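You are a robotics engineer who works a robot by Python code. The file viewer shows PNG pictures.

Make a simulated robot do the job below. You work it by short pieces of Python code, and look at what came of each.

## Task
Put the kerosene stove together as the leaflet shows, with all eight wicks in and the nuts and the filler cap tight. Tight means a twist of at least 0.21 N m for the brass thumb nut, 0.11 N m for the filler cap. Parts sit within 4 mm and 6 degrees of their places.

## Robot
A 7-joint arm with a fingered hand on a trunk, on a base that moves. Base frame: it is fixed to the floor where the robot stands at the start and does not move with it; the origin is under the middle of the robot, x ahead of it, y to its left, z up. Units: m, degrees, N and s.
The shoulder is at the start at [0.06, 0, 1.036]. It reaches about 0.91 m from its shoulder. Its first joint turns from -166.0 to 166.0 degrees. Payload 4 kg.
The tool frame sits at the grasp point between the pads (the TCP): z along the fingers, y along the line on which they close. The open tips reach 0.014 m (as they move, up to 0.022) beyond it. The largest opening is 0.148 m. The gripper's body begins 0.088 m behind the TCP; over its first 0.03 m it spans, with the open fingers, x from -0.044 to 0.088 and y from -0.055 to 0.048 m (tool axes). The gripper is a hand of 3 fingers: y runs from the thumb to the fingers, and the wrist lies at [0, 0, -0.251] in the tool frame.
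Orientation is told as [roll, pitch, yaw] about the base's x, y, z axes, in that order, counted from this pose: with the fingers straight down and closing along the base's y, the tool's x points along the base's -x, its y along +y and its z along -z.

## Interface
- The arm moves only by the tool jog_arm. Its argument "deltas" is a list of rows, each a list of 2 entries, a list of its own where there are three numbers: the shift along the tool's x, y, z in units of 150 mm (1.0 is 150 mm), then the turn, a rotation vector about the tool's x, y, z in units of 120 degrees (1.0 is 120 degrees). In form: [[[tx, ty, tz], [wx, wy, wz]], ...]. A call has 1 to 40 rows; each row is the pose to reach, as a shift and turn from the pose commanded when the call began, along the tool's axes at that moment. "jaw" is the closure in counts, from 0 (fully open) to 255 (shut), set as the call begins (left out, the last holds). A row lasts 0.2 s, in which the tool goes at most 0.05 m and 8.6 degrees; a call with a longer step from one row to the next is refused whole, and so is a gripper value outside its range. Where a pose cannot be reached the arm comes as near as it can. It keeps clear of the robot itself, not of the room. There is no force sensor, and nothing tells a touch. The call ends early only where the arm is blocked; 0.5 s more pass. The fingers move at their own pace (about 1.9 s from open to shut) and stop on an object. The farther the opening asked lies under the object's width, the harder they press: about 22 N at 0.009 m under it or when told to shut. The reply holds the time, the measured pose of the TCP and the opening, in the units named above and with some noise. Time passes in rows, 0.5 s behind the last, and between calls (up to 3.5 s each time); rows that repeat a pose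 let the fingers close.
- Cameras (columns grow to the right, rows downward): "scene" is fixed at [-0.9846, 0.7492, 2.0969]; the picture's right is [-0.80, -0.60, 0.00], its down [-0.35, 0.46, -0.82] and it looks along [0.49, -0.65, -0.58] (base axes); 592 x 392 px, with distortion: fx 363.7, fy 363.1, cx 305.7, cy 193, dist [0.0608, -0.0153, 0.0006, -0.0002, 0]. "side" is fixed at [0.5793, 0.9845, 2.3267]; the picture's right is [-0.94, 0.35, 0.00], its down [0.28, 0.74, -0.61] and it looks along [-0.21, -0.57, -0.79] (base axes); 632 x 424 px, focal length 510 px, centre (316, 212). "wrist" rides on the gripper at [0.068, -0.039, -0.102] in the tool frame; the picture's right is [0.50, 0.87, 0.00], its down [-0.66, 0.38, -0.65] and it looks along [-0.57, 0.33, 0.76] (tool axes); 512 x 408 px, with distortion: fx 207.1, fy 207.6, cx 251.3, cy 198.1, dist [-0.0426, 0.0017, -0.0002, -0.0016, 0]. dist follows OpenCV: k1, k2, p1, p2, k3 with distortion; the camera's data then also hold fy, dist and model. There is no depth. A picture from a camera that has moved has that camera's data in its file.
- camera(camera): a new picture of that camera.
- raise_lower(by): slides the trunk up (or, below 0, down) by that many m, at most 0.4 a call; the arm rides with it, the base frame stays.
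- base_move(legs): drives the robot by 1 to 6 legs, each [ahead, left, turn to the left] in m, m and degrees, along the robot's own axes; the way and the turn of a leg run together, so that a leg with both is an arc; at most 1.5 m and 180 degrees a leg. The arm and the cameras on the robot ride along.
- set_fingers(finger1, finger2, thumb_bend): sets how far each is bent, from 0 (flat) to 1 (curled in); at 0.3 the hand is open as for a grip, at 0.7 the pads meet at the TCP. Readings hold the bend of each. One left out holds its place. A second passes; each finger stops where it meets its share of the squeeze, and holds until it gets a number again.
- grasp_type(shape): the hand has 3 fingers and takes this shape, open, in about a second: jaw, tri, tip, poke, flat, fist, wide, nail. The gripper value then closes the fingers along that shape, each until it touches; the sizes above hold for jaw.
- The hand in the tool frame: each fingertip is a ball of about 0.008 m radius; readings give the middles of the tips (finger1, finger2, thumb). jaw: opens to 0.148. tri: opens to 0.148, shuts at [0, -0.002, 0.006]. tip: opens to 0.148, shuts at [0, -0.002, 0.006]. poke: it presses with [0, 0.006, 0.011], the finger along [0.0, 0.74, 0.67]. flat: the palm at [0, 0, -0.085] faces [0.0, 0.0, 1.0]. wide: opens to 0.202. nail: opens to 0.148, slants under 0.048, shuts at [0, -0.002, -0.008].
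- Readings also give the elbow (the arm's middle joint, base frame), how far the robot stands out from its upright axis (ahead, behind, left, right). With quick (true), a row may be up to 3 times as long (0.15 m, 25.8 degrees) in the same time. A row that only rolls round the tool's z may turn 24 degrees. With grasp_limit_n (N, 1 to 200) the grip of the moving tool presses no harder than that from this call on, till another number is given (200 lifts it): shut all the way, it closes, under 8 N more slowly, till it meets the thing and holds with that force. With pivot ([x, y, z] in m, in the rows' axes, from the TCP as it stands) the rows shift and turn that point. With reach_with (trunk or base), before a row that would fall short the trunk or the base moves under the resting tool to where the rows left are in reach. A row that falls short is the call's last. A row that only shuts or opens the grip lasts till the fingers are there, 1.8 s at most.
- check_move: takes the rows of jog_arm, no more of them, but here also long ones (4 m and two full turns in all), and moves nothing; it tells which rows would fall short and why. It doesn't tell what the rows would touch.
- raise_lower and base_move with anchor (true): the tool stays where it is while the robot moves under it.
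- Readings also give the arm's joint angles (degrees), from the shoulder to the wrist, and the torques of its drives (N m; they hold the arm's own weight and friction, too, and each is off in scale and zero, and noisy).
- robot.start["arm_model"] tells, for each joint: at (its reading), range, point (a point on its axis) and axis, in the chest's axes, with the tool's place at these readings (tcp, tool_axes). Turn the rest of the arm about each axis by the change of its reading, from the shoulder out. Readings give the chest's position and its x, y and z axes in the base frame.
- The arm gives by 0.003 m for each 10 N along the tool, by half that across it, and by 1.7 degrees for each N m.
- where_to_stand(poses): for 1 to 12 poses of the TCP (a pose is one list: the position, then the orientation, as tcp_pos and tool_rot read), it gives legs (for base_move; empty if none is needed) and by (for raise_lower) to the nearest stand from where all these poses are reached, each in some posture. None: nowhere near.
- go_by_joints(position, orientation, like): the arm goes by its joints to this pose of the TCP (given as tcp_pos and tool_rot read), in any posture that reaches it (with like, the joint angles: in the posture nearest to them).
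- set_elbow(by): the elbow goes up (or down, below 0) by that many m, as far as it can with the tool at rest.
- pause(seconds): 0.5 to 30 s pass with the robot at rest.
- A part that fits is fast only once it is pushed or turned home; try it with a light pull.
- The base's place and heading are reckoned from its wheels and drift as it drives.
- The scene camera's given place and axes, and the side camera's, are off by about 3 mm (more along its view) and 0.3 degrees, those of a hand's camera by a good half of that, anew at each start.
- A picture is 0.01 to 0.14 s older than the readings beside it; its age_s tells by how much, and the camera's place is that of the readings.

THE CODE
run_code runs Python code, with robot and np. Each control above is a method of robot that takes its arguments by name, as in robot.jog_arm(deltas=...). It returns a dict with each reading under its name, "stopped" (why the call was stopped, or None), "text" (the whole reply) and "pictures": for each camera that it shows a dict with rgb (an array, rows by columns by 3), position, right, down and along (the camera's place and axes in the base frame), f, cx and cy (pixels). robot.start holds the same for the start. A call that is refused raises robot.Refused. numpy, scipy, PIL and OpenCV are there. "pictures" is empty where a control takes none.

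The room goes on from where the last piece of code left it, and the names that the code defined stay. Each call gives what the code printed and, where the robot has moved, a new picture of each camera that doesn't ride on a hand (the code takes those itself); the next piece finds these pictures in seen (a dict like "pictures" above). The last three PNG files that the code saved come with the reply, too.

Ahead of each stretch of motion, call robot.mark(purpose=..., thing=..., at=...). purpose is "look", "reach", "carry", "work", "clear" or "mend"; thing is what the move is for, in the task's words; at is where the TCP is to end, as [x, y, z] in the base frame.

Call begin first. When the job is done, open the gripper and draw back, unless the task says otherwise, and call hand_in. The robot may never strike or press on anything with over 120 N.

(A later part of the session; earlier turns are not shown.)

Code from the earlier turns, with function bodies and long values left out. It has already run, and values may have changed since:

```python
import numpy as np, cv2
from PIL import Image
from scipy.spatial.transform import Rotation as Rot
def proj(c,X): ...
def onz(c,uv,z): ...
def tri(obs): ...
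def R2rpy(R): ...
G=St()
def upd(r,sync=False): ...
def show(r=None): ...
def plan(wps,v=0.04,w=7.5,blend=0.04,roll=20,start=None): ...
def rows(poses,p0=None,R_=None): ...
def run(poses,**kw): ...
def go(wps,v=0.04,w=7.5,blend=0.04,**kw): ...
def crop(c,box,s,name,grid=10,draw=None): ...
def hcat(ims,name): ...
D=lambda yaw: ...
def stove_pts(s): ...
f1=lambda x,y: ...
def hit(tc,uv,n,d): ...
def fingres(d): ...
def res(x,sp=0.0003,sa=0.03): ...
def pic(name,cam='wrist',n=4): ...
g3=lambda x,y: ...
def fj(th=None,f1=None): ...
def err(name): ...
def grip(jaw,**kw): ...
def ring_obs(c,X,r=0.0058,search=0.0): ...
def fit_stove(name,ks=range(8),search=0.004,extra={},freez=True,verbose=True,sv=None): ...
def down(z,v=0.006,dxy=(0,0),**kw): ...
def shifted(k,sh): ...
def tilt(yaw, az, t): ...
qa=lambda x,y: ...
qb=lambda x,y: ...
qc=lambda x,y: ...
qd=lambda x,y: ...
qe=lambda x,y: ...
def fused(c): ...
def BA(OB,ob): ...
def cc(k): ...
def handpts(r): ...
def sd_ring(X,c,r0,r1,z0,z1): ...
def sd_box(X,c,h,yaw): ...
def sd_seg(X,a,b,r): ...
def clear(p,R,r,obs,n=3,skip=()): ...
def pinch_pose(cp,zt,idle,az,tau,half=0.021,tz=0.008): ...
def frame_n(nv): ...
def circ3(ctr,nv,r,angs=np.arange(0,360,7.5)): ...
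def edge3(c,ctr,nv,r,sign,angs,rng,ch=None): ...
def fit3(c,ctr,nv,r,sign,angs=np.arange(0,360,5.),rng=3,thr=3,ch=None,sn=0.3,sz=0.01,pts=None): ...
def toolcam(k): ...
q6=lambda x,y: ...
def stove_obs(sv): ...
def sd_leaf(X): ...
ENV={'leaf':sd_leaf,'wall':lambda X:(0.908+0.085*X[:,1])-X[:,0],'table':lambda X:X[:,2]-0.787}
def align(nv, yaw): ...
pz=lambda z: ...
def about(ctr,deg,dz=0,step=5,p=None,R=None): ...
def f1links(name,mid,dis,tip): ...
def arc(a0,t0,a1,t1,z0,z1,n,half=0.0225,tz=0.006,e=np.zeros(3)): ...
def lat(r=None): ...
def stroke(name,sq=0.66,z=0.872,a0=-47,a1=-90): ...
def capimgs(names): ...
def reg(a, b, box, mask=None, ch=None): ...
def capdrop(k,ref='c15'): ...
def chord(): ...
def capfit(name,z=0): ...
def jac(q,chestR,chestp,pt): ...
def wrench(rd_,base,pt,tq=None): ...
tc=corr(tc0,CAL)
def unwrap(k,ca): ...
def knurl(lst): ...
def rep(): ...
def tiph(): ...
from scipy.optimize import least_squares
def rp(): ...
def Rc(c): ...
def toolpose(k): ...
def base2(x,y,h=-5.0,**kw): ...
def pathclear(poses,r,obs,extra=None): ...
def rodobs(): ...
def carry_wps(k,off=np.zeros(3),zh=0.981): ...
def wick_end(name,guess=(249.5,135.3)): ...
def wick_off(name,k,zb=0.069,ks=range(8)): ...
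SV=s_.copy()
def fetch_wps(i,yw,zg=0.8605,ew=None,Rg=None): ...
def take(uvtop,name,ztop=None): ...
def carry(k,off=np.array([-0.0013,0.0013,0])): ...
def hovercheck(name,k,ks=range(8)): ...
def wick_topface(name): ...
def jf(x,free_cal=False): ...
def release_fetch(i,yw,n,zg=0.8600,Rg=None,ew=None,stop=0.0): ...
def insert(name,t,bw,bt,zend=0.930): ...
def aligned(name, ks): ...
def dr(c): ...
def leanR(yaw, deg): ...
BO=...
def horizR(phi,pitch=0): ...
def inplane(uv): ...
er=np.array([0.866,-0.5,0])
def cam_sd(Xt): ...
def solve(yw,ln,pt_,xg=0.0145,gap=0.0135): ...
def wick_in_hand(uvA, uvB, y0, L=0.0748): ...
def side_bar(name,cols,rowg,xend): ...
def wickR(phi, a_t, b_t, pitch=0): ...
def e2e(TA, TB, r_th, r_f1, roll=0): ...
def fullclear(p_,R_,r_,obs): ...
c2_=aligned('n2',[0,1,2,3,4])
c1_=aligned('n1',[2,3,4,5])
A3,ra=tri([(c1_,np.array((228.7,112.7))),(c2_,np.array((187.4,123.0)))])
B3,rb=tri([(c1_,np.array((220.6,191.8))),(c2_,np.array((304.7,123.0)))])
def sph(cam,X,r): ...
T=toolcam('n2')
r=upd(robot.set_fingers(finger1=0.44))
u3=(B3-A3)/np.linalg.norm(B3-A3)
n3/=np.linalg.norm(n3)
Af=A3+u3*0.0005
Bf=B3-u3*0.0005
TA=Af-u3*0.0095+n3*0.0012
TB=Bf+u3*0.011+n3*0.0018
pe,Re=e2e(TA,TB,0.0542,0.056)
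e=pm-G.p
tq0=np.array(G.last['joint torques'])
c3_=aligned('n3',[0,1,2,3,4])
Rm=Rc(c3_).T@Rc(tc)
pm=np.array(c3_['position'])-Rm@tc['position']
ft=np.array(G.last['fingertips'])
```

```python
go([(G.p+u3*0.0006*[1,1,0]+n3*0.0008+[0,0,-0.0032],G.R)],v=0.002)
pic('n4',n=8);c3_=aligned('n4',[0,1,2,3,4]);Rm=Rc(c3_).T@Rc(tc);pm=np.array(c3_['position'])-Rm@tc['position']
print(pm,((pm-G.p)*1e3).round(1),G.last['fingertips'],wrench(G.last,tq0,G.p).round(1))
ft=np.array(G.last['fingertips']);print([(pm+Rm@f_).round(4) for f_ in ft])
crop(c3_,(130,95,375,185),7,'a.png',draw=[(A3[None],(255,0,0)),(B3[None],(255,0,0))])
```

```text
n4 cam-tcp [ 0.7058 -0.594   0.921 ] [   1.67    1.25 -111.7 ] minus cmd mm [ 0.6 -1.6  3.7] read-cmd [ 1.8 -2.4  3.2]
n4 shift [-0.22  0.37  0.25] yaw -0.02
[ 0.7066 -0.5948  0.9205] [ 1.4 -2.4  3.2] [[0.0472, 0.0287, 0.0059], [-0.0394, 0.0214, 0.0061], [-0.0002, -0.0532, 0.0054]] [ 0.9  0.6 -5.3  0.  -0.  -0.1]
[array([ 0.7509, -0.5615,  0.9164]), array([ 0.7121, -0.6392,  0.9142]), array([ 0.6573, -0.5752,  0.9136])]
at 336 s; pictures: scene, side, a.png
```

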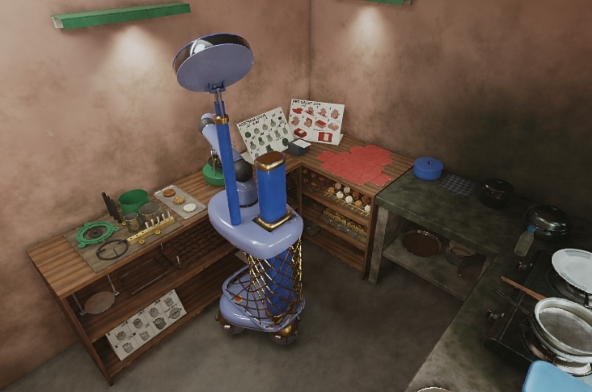

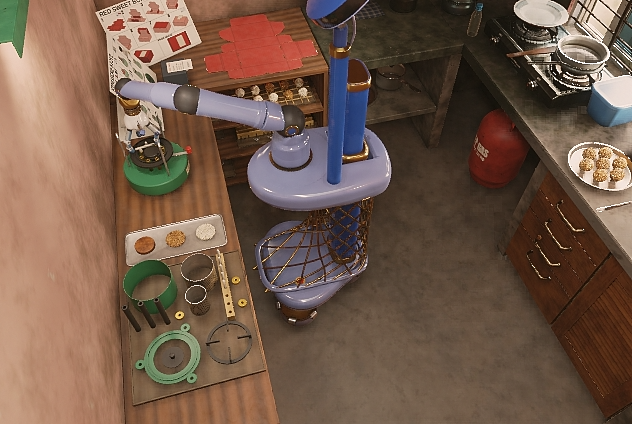

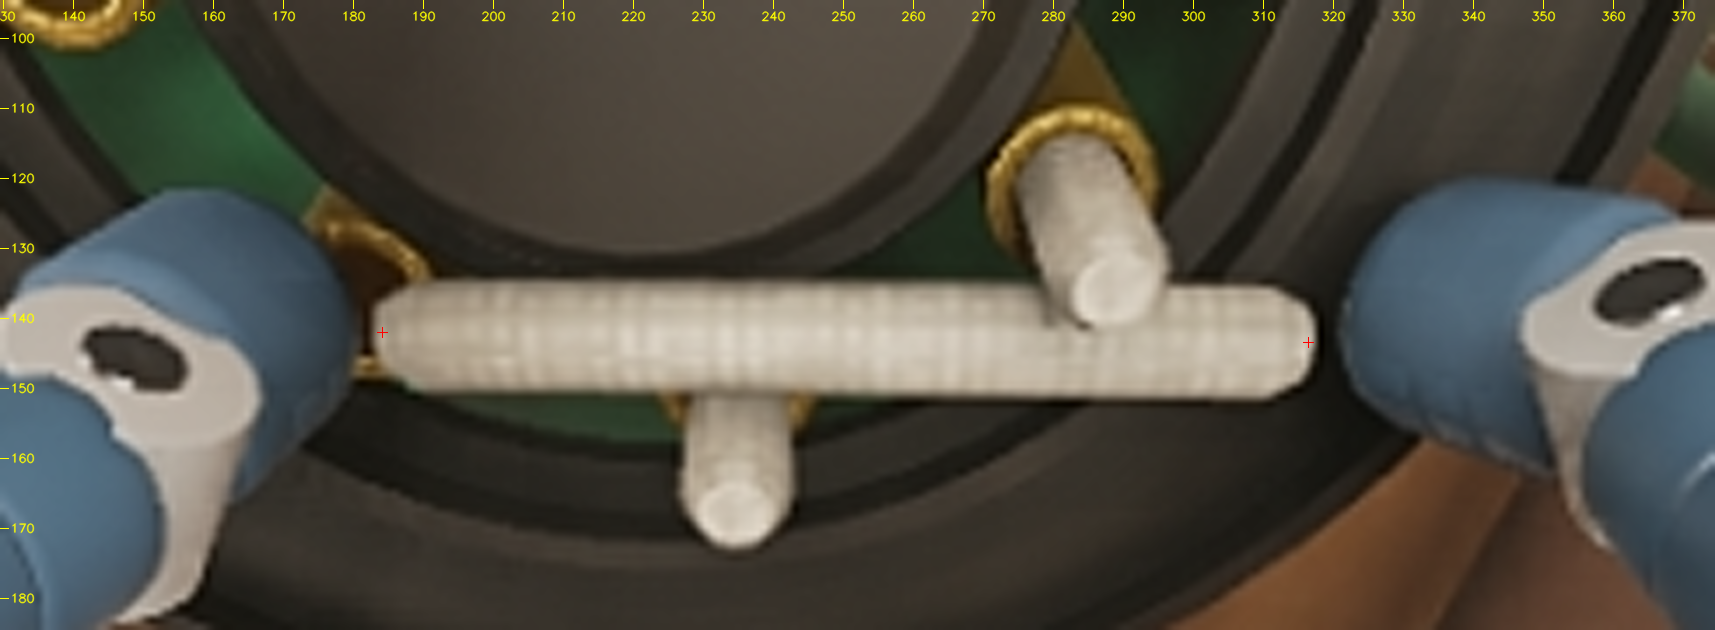

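```python
go([(G.p+[0,0,0.002],G.R)],v=0.002)
r=upd(robot.set_fingers(finger1=0.483,thumb_bend=0.475));print(r['bend'],r['fingertips'])
pic('n5',n=8);c3_=aligned('n5',[0,1,2,3,4]);Rm=Rc(c3_).T@Rc(tc);pm=np.array(c3_['position'])-Rm@tc['position']
print(pm,((pm-G.p)*1e3).round(1),wrench(G.last,tq0,G.p).round(1))
ft=np.array(G.last['fingertips']);print([(pm+Rm@f_).round(4) for f_ in ft],np.linalg.norm(ft[0]-ft[2]))
crop(c3_,(130,95,375,185),7,'a.png',draw=[(A3[None],(255,0,0)),(B3[None],(255,0,0))])
```

```text
[0.47, 0.5, 0.47] [[0.0441, 0.0264, 0.0062], [-0.0394, 0.0214, 0.0061], [-0.0004, -0.0509, 0.0059]]
n5 cam-tcp [ 0.7057 -0.5943  0.9194] [   1.88    1.36 -111.85] minus cmd mm [ 0.5 -1.9  0.1] read-cmd [ 2.4 -0.7  0.6]
n5 shift [ 0.22  0.27 -0.2 ] yaw -0.14
[ 0.7064 -0.594   0.9199] [ 1.2 -1.6  0.5] [ 1.7 -1.1 -1.8  0.  -0.  -0. ]
[array([ 0.7475, -0.5628,  0.9157]), array([ 0.7119, -0.6384,  0.9136]), array([ 0.6593, -0.5753,  0.9122])] 0.08919433838534821
at 338 s; pictures: scene, side, a.png
```

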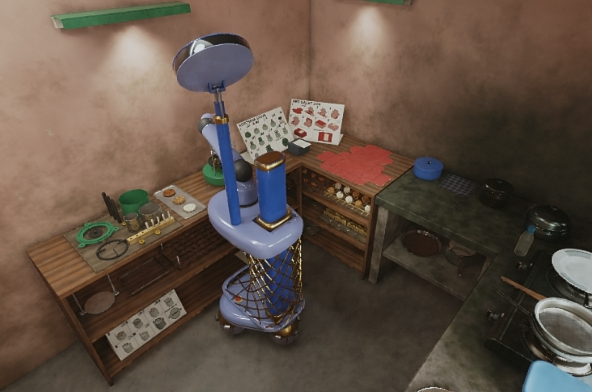

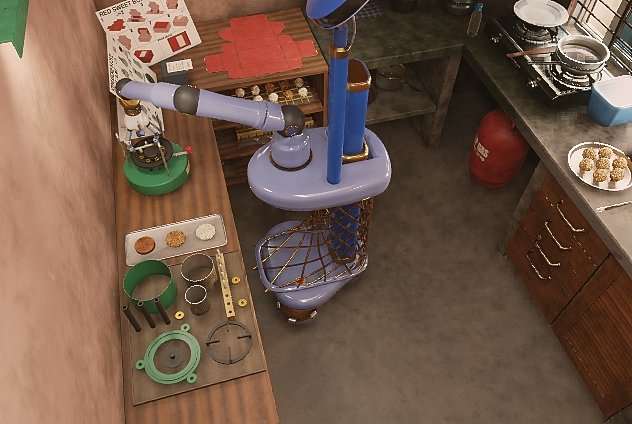

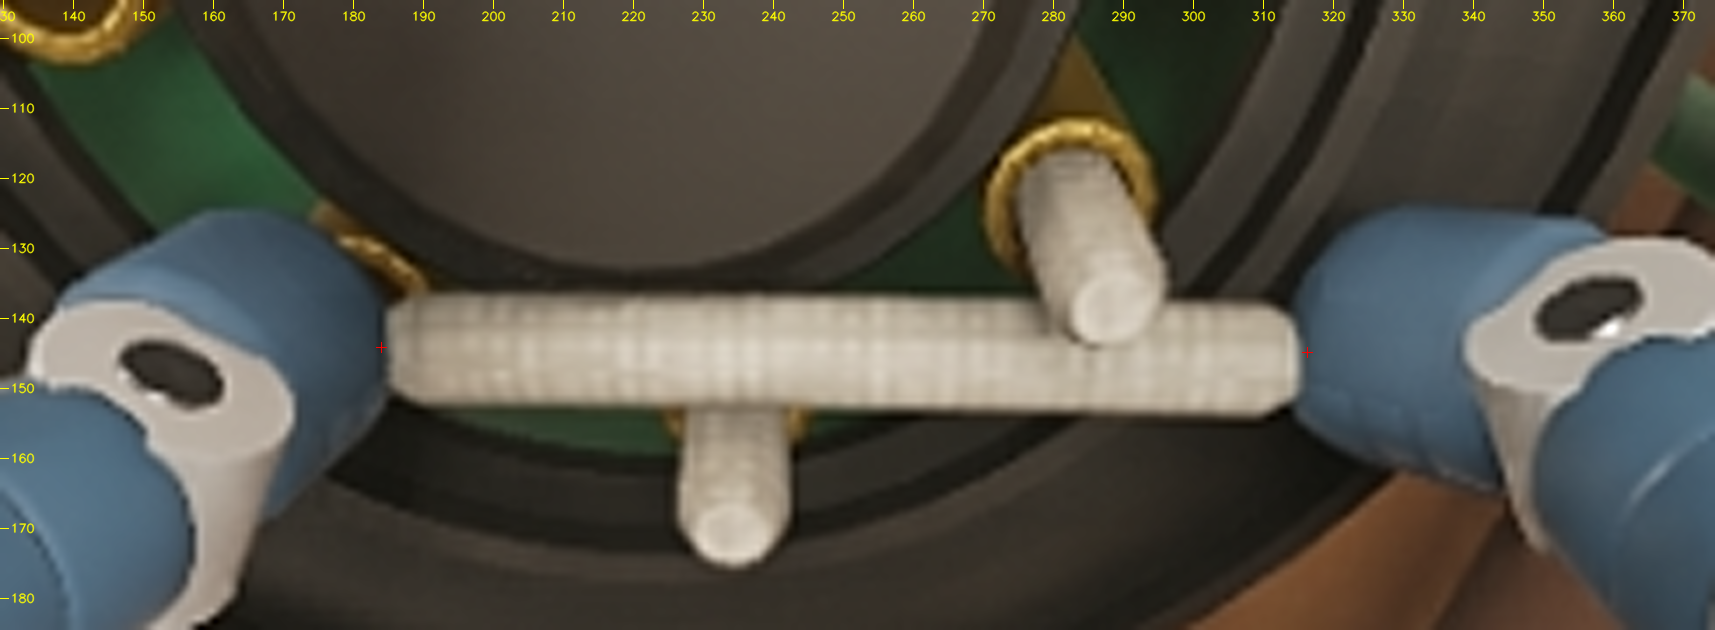

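```python
a_t=Rm.T@(A3-pm);b_t=Rm.T@(B3-pm);print(a_t,b_t)
def layR(az):
    d=(b_t-a_t)/np.linalg.norm(b_t-a_t);z=np.array([0,0,1.])-d*d[2];z/=np.linalg.norm(z);Mt=np.c_[d,z,np.cross(d,z)]
    u=np.array([np.cos(np.radians(az)),np.sin(np.radians(az)),0]);dn=np.array([0,0,-1.]);return np.c_[u,dn,np.cross(u,dn)]@Mt.T
Ad=np.array([0.7215,-0.5185,0.9163]);Rd_=layR(90);pd_=Ad-Rd_@a_t;print(pd_,R2rpy(Rd_))
rr_=[0.0512,0.045,0.051]
print(fullclear(pd_,Rd_,rr_,BO))
e=np.array([0.0012,-0.0018,0.0002])
WH3=(np.array([a_t+(b_t-a_t)*t for t in np.linspace(0.04,0.96,12)]),0.004)
w_=[(G.p+[0,0,0.028],G.R),(np.array([0.694,-0.555,0.950]),layR(25)),(np.array([0.700,-0.525,0.948]),layR(75)),(pd_-e+[0,0,0.016],Rd_),(pd_-e+[0,0,0.0005],Rd_)]
P_=plan(w_,v=[0.01,0.02,0.02,0.02,0.006],w=8,blend=0.012)
print(len(P_),pathclear(P_[3:-2],rr_,BO,WH3),pathclear(P_,rr_,rodobs()),min(fullclear(p_,R_,rr_,BO)[1] for p_,R_ in P_))
print(robot.check_move(deltas=rows(P_))['text'])
```

```text
[ 0.0016 -0.045   0.0083] [0.04   0.0206 0.0065]
[ 0.7456 -0.4803  0.9237] [ -1.1736  -0.6877 -30.3637]
([(4.6, 'boss', 'th-d'), (9.4, 'lip', 'th-d'), (10.1, 'floor', 'th-d'), (16.6, 'rodL', 'cam')], np.float64(17.0))
18 (-0.9, 'w7', 'held', array([ 0.703, -0.585,  0.934])) (5.3, 'rodB', 'f2-p', array([ 0.702, -0.525,  0.948])) 15.1
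every row is in reach
fingertips at the last pose, as now bent (base frame): [[0.722, -0.435, 0.917], [0.791, -0.481, 0.919], [0.721, -0.524, 0.92]]
at 338 s; pictures: scene, side
```

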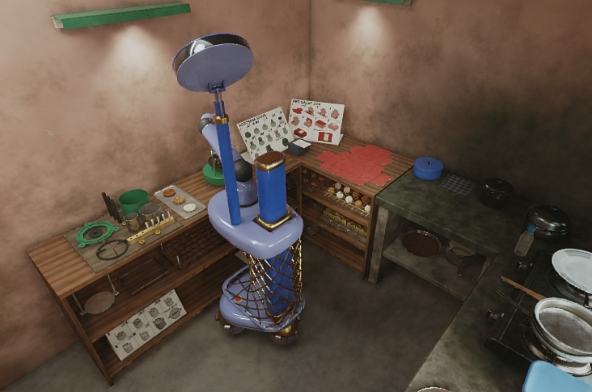

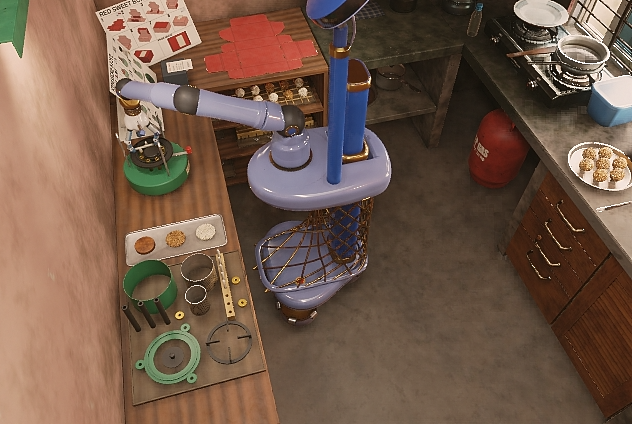

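```python
w_[2]=(np.array([0.694,-0.520,0.948]),layR(78))
P_=plan(w_,v=[0.01,0.02,0.02,0.02,0.006],w=8,blend=0.012);cl=pathclear(P_,rr_,rodobs());print(len(P_),cl);assert cl[0]>5
robot.mark(purpose='mend',thing='wick 3',at=list(pd_))
run(P_);ft=np.array(G.last['fingertips']);print(G.last['fingertips'],np.linalg.norm(ft[0]-ft[2]))
pic('n6',n=8);c3_=aligned('n6',[2,3,4,5]);Rm=Rc(c3_).T@Rc(tc);pm=np.array(c3_['position'])-Rm@tc['position']
print(pm,((pd_-pm)*1e3).round(1),pm+Rm@a_t,pm+Rm@b_t)
crop(c3_,(110,20,390,200),6,'a.png')
```

```text
18 (11.8, 'rodB', 'f2-p', array([ 0.695, -0.525,  0.948]))
[[0.0439, 0.0249, 0.0065], [-0.0394, 0.0214, 0.0061], [0.0006, -0.0499, 0.006]] 0.08643020305425644
n6 cam-tcp [ 0.7466 -0.4802  0.9245] [ -0.97  -1.02 -30.52] minus cmd mm [ 2.2 -1.7  0.5] read-cmd [ 3.1 -2.4  0.8]
n6 shift [1.36 0.08 0.17] yaw -0.01
[ 0.7457 -0.4806  0.9245] [-0.1  0.3 -0.8] [ 0.7216 -0.5188  0.9169] [ 0.7217 -0.4427  0.917 ]
at 342 s; pictures: scene, side, a.png
```

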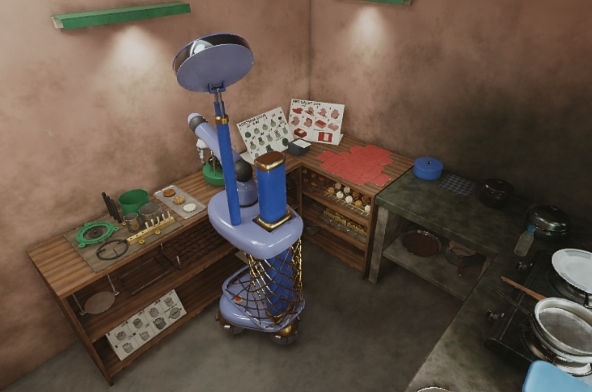

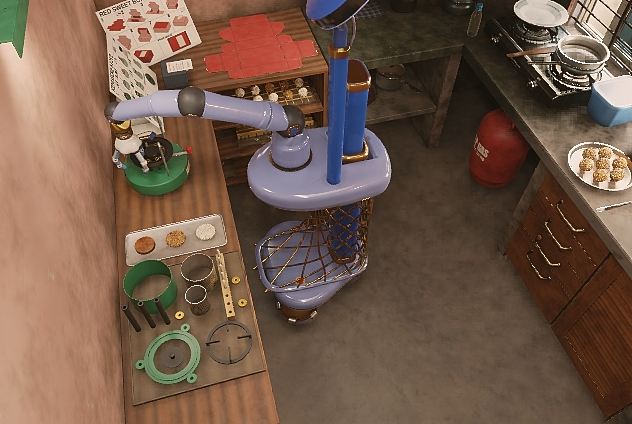

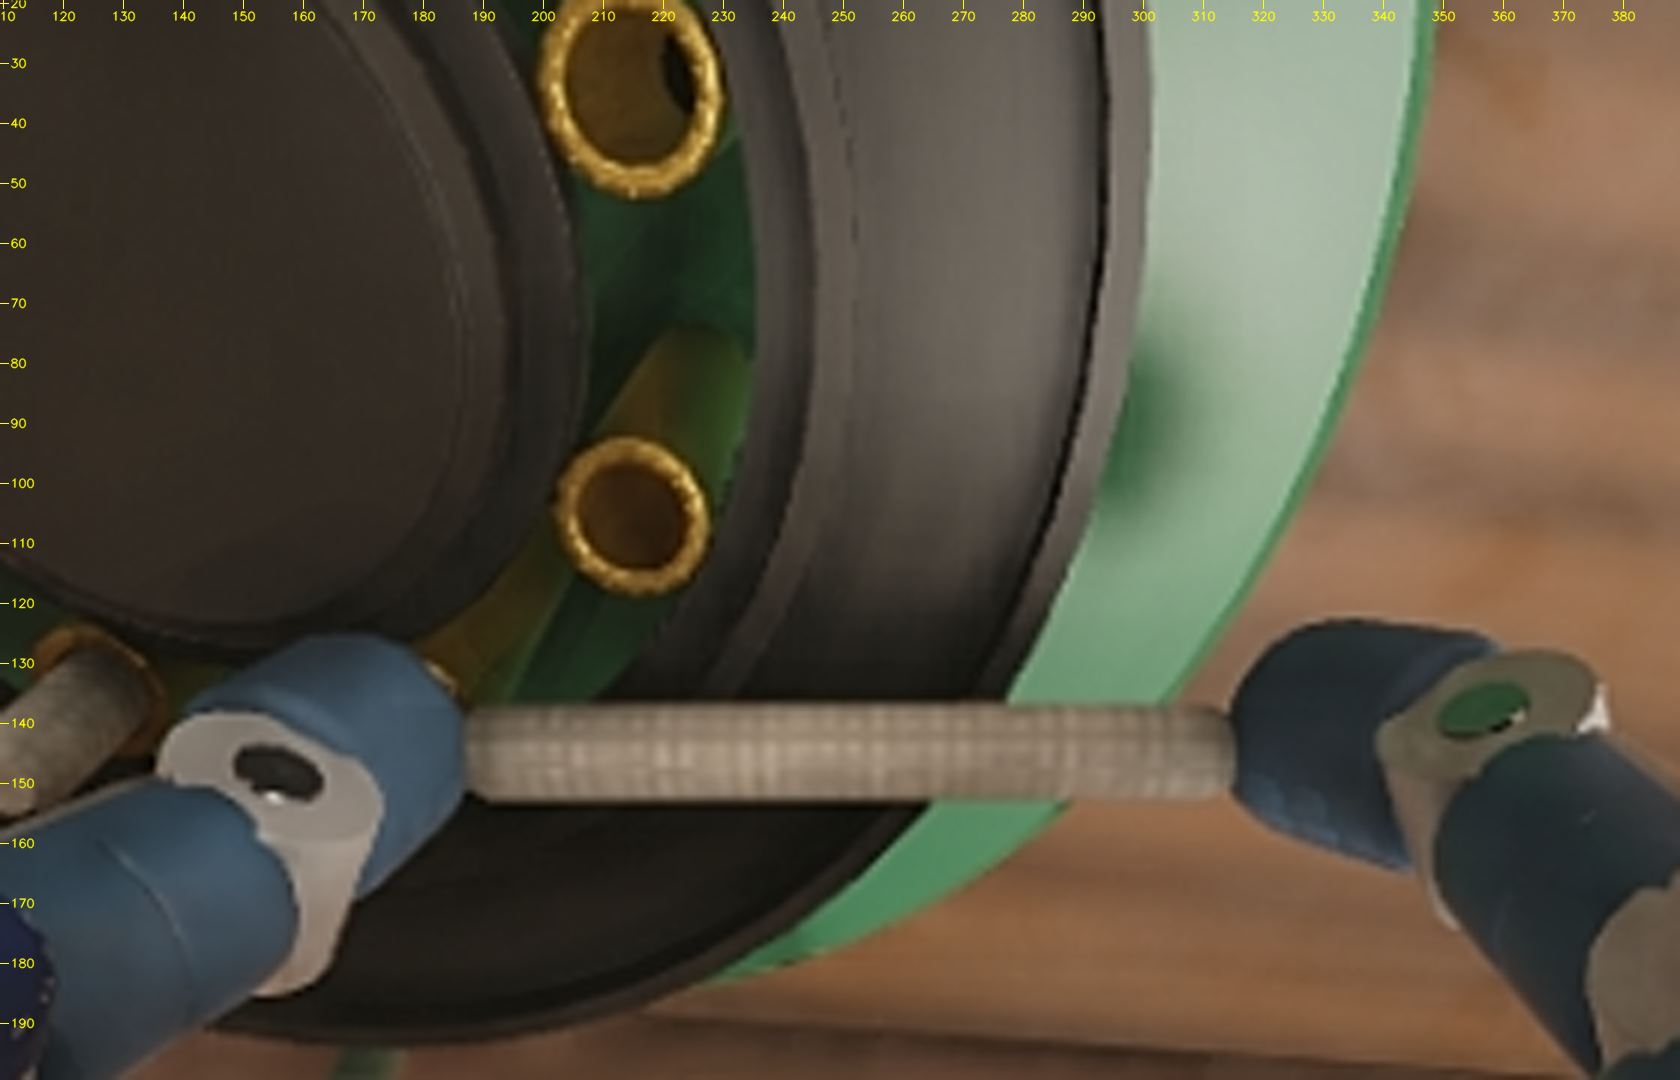

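```python
tq0=np.array(G.last['joint torques'])
go([(G.p+[0,0,-0.0024],G.R)],v=0.002)
pic('n7');print(G.last['fingertips'],wrench(G.last,tq0,G.p).round(1))
r=upd(robot.set_fingers(finger1=0.44,thumb_bend=0.445));print(r['fingertips'])
pic('n8',n=8);c8=aligned('n8',[2,3,4,5])
a=crop(toolcam('n7'),(130,100,370,180),7,None);b=crop(c8,(130,100,370,180),7,None)
Image.fromarray(np.vstack([a,b])).save('a.png')
```

```text
n7 cam-tcp [ 0.746  -0.4807  0.9222] [ -0.88  -1.02 -30.49] minus cmd mm [ 1.6 -2.2  0.7] read-cmd [ 2.  -0.8  0.4]
[[0.0445, 0.0252, 0.007], [-0.0394, 0.0214, 0.0061], [0.0006, -0.0499, 0.006]] [-0.3 -0.2  0.2  0.   0.  -0. ]
[[0.0471, 0.0284, 0.0069], [-0.0394, 0.0214, 0.0061], [-0.0003, -0.0559, 0.0052]]
n8 cam-tcp [ 0.7483 -0.4803  0.922 ] [ -0.86  -1.02 -30.39] minus cmd mm [ 3.8 -1.8  0.5] read-cmd [ 4.8 -1.4  0.7]
n8 shift [ 1.92 -0.53 -0.1 ] yaw 0.07
at 344 s; pictures: scene, side, a.png
```

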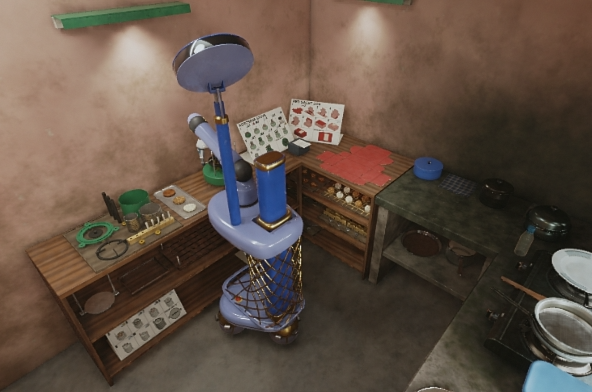

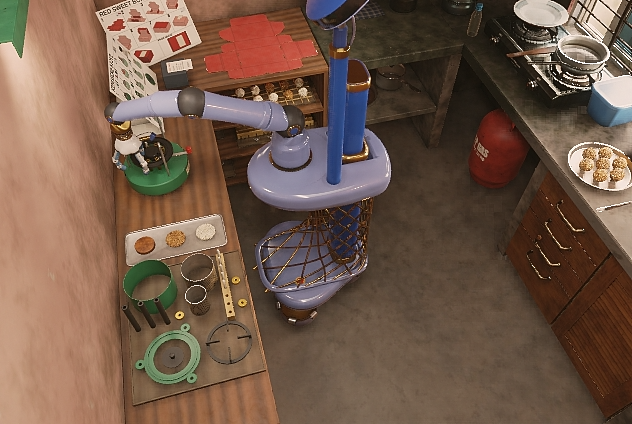

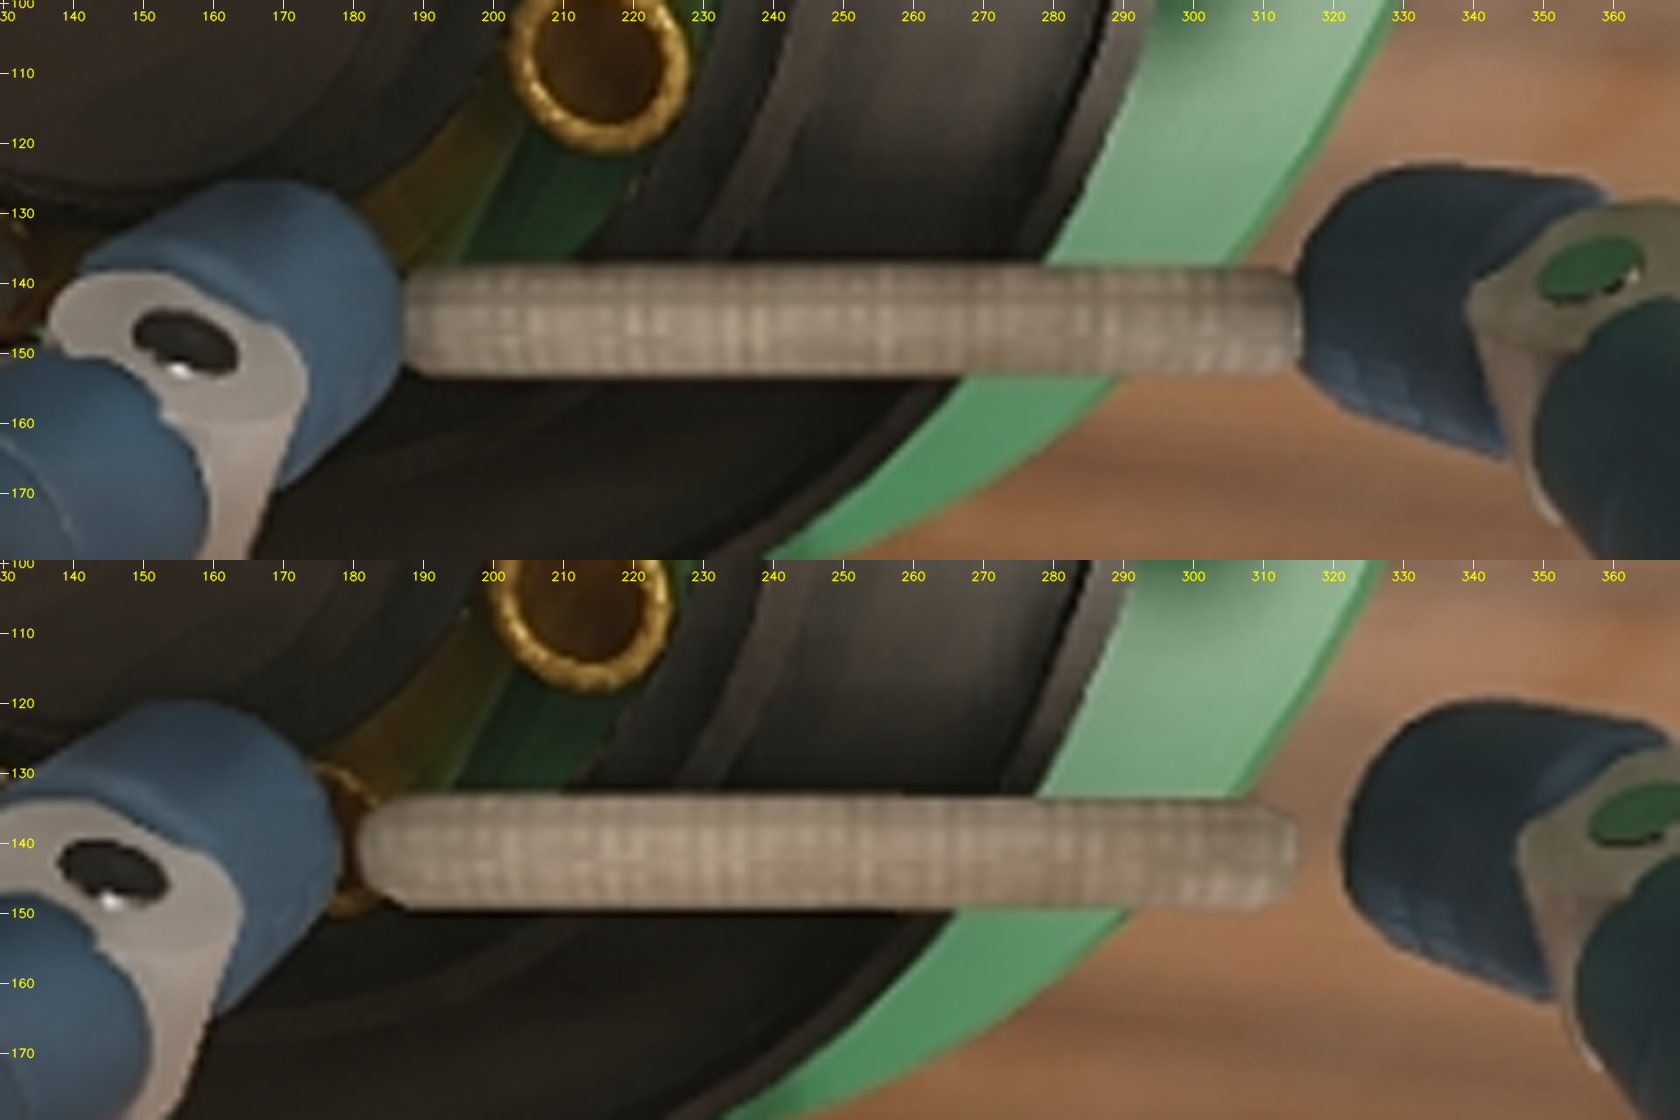

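```python
for z in (0.9145,0.9155,0.9165):
    a_,b_=onz(c8,(181.9,141.3),z),onz(c8,(314.0,141.7),z);print(z,a_,b_,np.linalg.norm(a_-b_))
A4,B4=onz(c8,(181.9,141.3),0.9155),onz(c8,(314.0,141.7),0.9155);u4=(B4-A4)/np.linalg.norm(B4-A4)
az4=np.degrees(np.arctan2(u4[1],u4[0]));print(az4)
def tipR(t,yw):  # vertical hand of yaw yw, tipped by t degrees with its top towards the wick's outer end
    return Rot.from_rotvec(np.cross([0,0,1.],u4)*np.radians(t)).as_matrix()@D(yw)
yF=az4-180-210+360-5
Rx_=tipR(88,yF);px_=B4-u4*0.008-Rx_@np.array([0,0,0.006]);print(px_,Rx_[:,2],Rx_@er)
print(fullclear(px_,Rx_,0.017,{**BO,'tank':stove_obs(SV)['tank']}))
y0=R2rpy(G.R)[2]
w_=[(G.p+[0,0,0.035],G.R),(np.array([0.728,-0.43,0.975]),tipR(25,y0+0.3*(yF-y0))),(np.array([0.722,-0.395,0.955]),tipR(65,y0+0.75*(yF-y0))),(px_+u4*0.04+[0,0,0.004],Rx_),(px_+u4*0.025,Rx_)]
P_=plan(w_,v=[0.012,0.02,0.02,0.02,0.01],w=8,blend=0.015)
print(len(P_),pathclear(P_[3:],0.05,rodobs()),pathclear(P_,0.017,ENV),min(fullclear(p_,R_,0.017,BO)[1] for p_,R_ in P_))
print(robot.check_move(deltas=rows(P_+[(px_,Rx_)]))['text'])
```

```text
0.9145 [ 0.721  -0.5187  0.9145] [ 0.7209 -0.4433  0.9145] 0.0753999480330089
0.9155 [ 0.7205 -0.5183  0.9155] [ 0.7204 -0.4436  0.9155] 0.07470994948323843
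0.9165 [ 0.72   -0.5179  0.9165] [ 0.7199 -0.4439  0.9165] 0.0740199509334678
90.07458176106405
[ 0.7204 -0.4456  0.9157] [ 0.0013 -0.9994 -0.0349] [-0.0871 -0.0349  0.9956]
([(4.0, 'olip', 'f1-d'), (5.0, 'floor', 'f2-d'), (10.7, 'tank', 'f2-m'), (24.5, 'lip', 'f1-d')], np.float64(100.0))
21 (20.4, 'rodL', 'cam', array([ 0.743, -0.475,  0.94 ])) (63.8, 'wall', 'f2-p', array([ 0.744, -0.478,  0.925])) 16.3
every row is in reach
fingertips at the last pose, as now bent (base frame): [[0.672, -0.455, 0.939], [0.727, -0.451, 0.872], [0.768, -0.454, 0.948]]
at 344 s; pictures: scene, side
```

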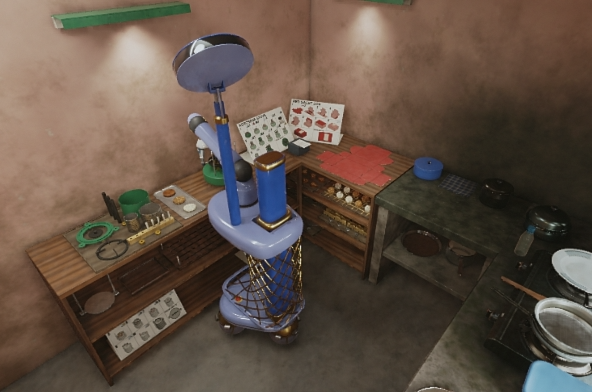

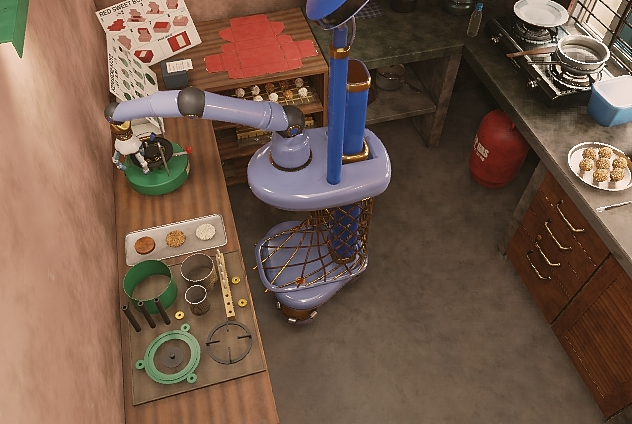

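```python
robot.mark(purpose='mend',thing='wick 3',at=list(px_))
go([w_[0]],v=0.012)
r=upd(robot.set_fingers(finger1=0.65,finger2=0.65,thumb_bend=0.65))
e=np.array([0.002,-0.0015,0])
P_=plan([(p_-e,R_) for p_,R_ in w_[1:]],v=[0.02,0.02,0.02,0.01],w=8,blend=0.015)
run(P_,grasp_limit_n=8);show();print(G.last['fingertips'],G.last['elbow'])
pic('n9',n=8);c9=cc('n9');o=stove_pts(SV)
crop(c9,(150,90,350,250),6,'a.png',draw=[(A4[None],(255,0,0)),(B4[None],(255,0,0))]+[(o['t%d'%k][None],(0,255,255)) for k in range(8)])
```

```text
t 350.3 tcp [0.7193, -0.4207, 0.9177] [-86.3, 54.7, 3.3] w 0.0155 bend [0.65, 0.65, 0.65] 
  q [-49.2, 92.4, -57.2, 75.2, -21.7, 63.8, -109.6] tq [-0.47, -10.75, -5.66, -0.39, -0.67, 0.47, -0.02] base [0.1431, -0.27, -4.9] cz 1.1279 stop None
[[0.0149, 0.0097, 0.0061], [-0.0142, 0.0081, 0.0058], [0.0004, -0.0186, 0.0057]] [0.4635, -0.0643, 1.0946]
n9 cam-tcp [ 0.7198 -0.4202  0.9171] [-86.25  54.72   3.32] minus cmd mm [ 1.4 -1.1  1.4] read-cmd [ 0.9 -1.6  2. ]
at 350 s; pictures: scene, side, a.png
```

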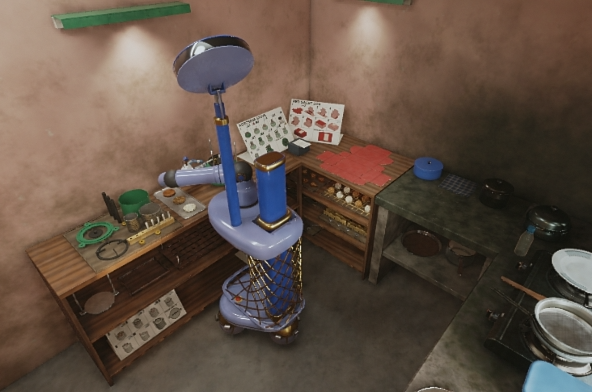

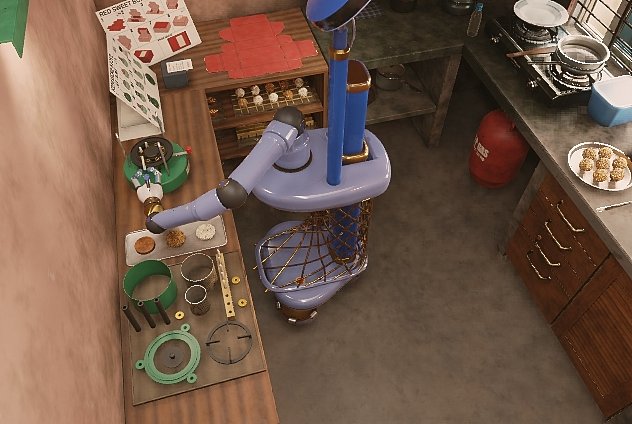

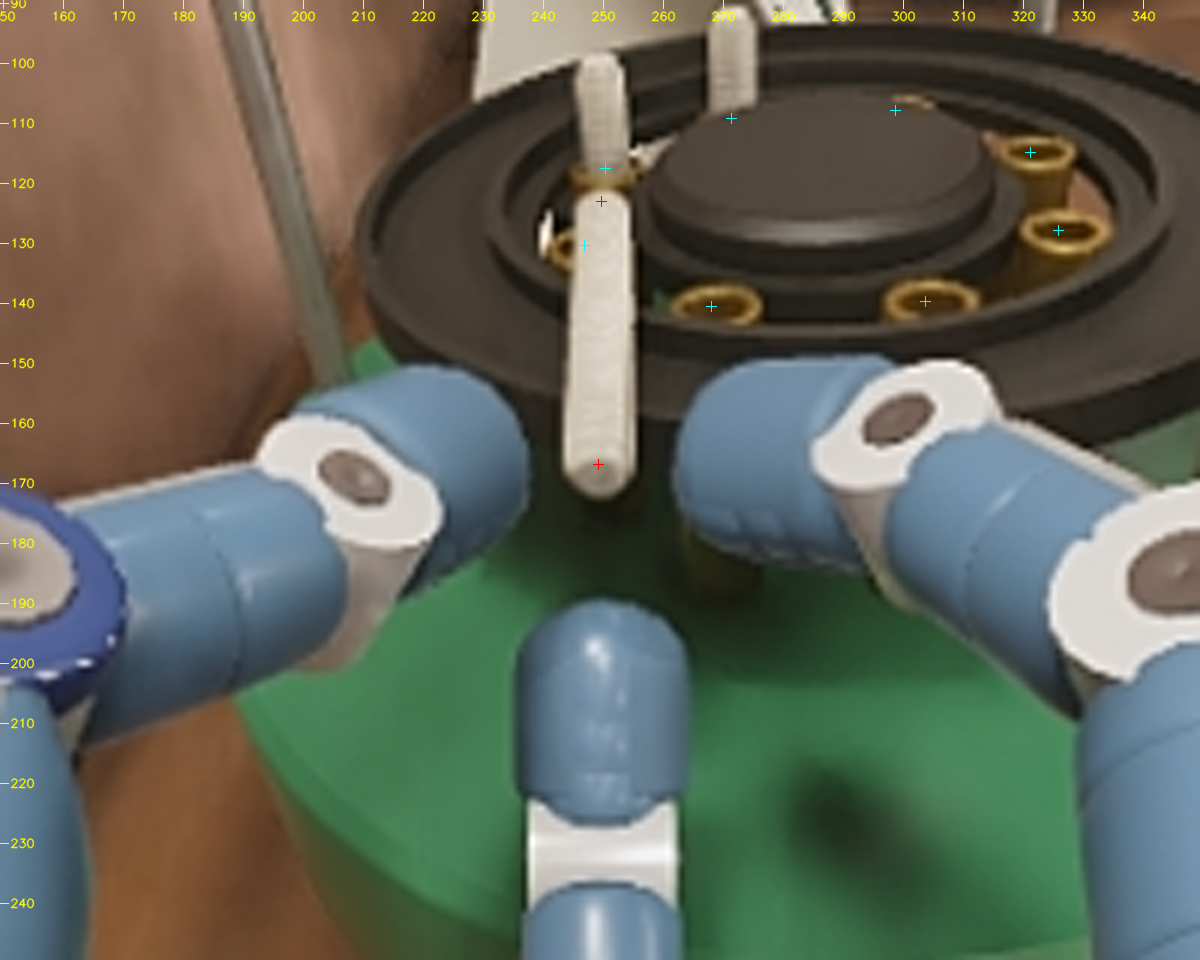

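```python
c9s=dict(c9);obsT={1:(268.8,140.4),2:(304.7,139.6),3:(327.0,127.9),4:(322.0,115.0)}
def f_(d):
    c=dict(c9);c['position']=c9['position']+d;return np.r_[np.concatenate([(proj(c,o['t%d'%k][None])[0]-np.array(v))/0.25 for k,v in obsT.items()]),d/0.001]
d_=least_squares(f_,np.zeros(3),x_scale=1e-3).x;c9s['position']=c9['position']+d_;print(d_)
B5,rb=tri([(c8,np.array((314.0,141.7))),(c9s,np.array((249.3,169.3)))]);A5,ra=tri([(c8,np.array((181.9,141.3))),(c9s,np.array((250.0,123.6)))]);print(A5,ra,B5,rb)
Rm=Rc(c9s).T@Rc(tc);pm=np.array(c9s['position'])-Rm@tc['position'];e=pm-G.p;print(e)
u5=(B5-A5)/np.linalg.norm(B5-A5);px_=B5-u5*0.009-G.R@np.array([0,0,0.006])
print(px_,fullclear(px_,G.R,0.0175,BO))
go([(px_-e+u5*0.016,G.R),(px_-e,G.R)],v=0.005,blend=0.002)
pic('n10');print(wick_topface('n10'),err('n10'))
crop(toolcam('n10'),(200,115,300,220),8,'a.png',draw=[(np.array([[0,0,z]]),(255,0,0)) for z in (-0.003,0.072)])
```

```text
[ 0.0007 -0.0004 -0.0002]
[ 0.7209 -0.5186  0.9149] [array([-0. ,  0.2]), array([0.1, 0. ])] [ 0.7213 -0.4431  0.9139] [array([-0. ,  0.1]), array([0.1, 0. ])]
[ 0.0019 -0.0018  0.0015]
[ 0.7212 -0.4461  0.9143] ([(2.8, 'olip', 'f1-d'), (5.2, 'floor', 'f2-d'), (23.7, 'lip', 'f1-d'), (34.8, 'rodL', 'f1-m')], np.float64(100.2))
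n10 cam-tcp [ 0.7217 -0.4464  0.9121] [-86.16  54.62   3.45] minus cmd mm [ 2.3 -2.  -0.6] read-cmd [ 2.1 -0.8  0.2]
[249.8448 181.3966] [ 0.0022 -0.0014 -0.0002]
at 352 s; pictures: scene, side, a.png
```

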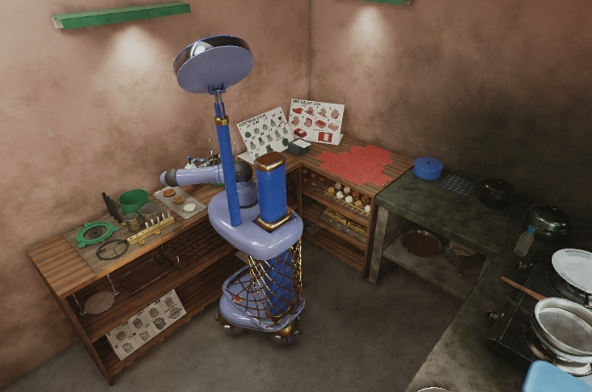

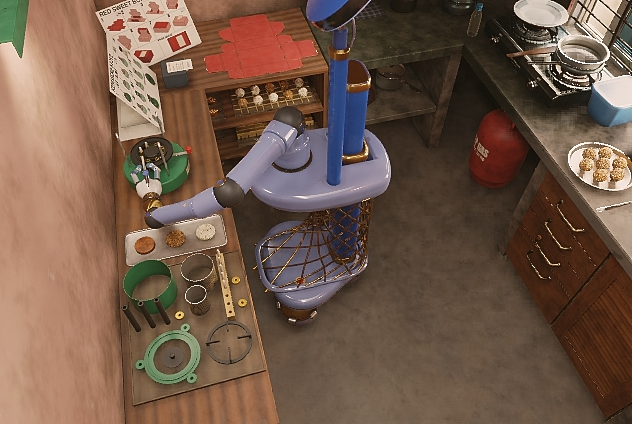

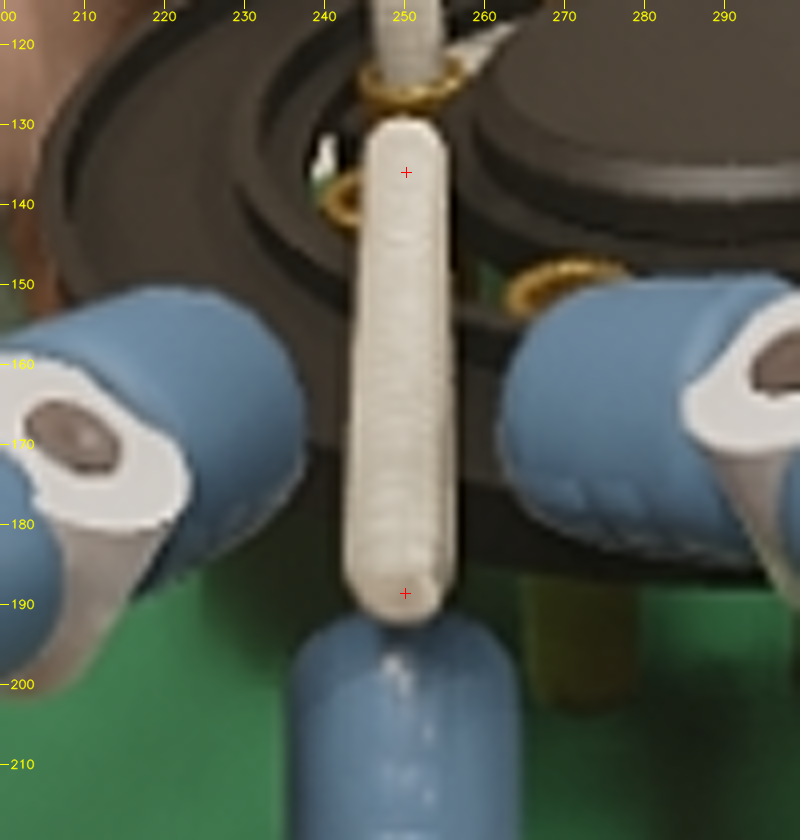

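```python
r=upd(robot.set_fingers(finger1=0.705,finger2=0.705,thumb_bend=0.69));print(r['bend'],r['fingertips'])
pic('n11')
go([(G.p+[0,0,0.016],G.R)],v=0.008);print(G.last['fingertips'])
pic('n12')
hcat([crop(toolcam(k),(215,115,285,205),9,None,draw=[(np.array([[0,0,z]]),(255,0,0)) for z in (-0.003,0.072)]) for k in ('n11','n12')],'a.png')
```

```text
[0.67, 0.68, 0.69] [[0.0108, 0.0069, 0.0081], [-0.0091, 0.0047, 0.0069], [-0.0007, -0.0104, 0.0062]]
n11 cam-tcp [ 0.7216 -0.4461  0.9123] [-86.18  54.62   3.44] minus cmd mm [ 2.2 -1.7 -0.5] read-cmd [ 2.  -0.6  0.3]
[[0.0115, 0.0055, 0.0067], [-0.0083, 0.0036, 0.0065], [-0.0002, -0.0112, 0.0056]]
n12 cam-tcp [ 0.7209 -0.446   0.9287] [-86.18  54.7    3.4 ] minus cmd mm [ 1.5 -1.6 -0.1] read-cmd [ 2.1 -1.5 -0.4]
at 355 s; pictures: scene, side, a.png
```

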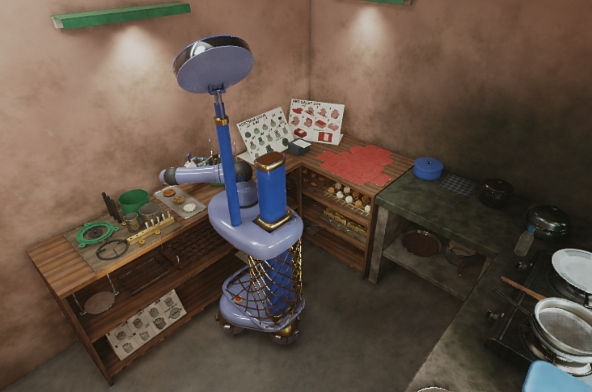

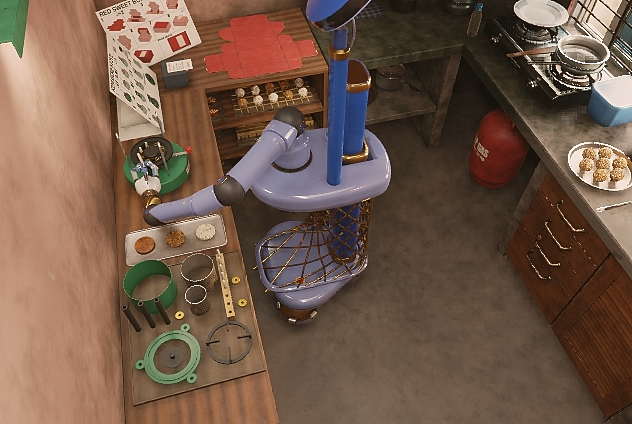

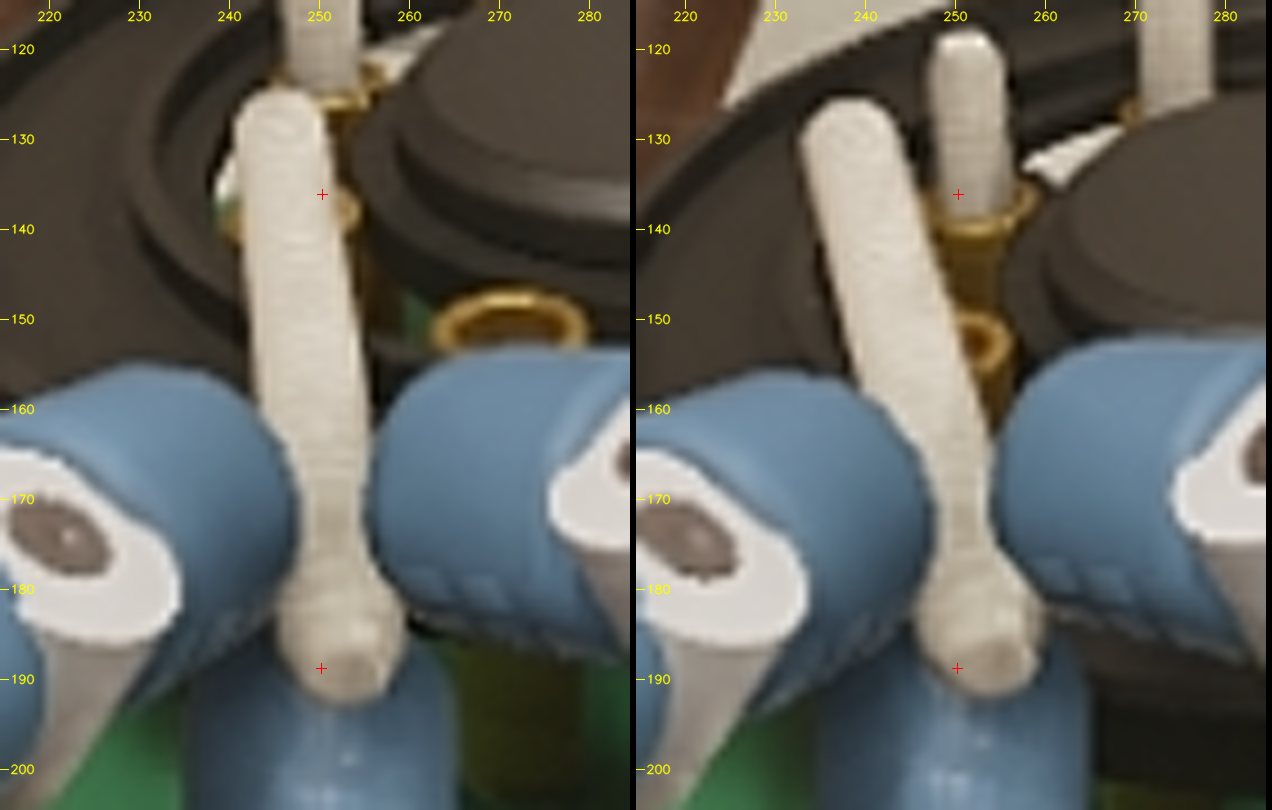

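```python
pic('n12b');r=upd(robot.pause(seconds=1.0));print(r['clock'],r['fingertips'],r['bend']);pic('n13')
hcat([crop(toolcam(k),(215,115,285,205),9,None,draw=[(np.array([[0,0,z]]),(255,0,0)) for z in (-0.003,0.072)]) for k in ('n12','n12b','n13')],'a.png')
```

```text
n12b cam-tcp [ 0.7209 -0.446   0.9287] [-86.18  54.7    3.4 ] minus cmd mm [ 1.5 -1.6 -0.1] read-cmd [ 2.1 -1.5 -0.4]
355.5 [[0.0115, 0.0055, 0.0067], [-0.0083, 0.0036, 0.0065], [-0.0002, -0.0112, 0.0056]] [0.67, 0.69, 0.68]
n13 cam-tcp [ 0.7208 -0.446   0.9284] [-86.23  54.72   3.34] minus cmd mm [ 1.5 -1.7 -0.3] read-cmd [ 2.1 -1.6 -0.7]
at 356 s; pictures: scene, side, a.png
```

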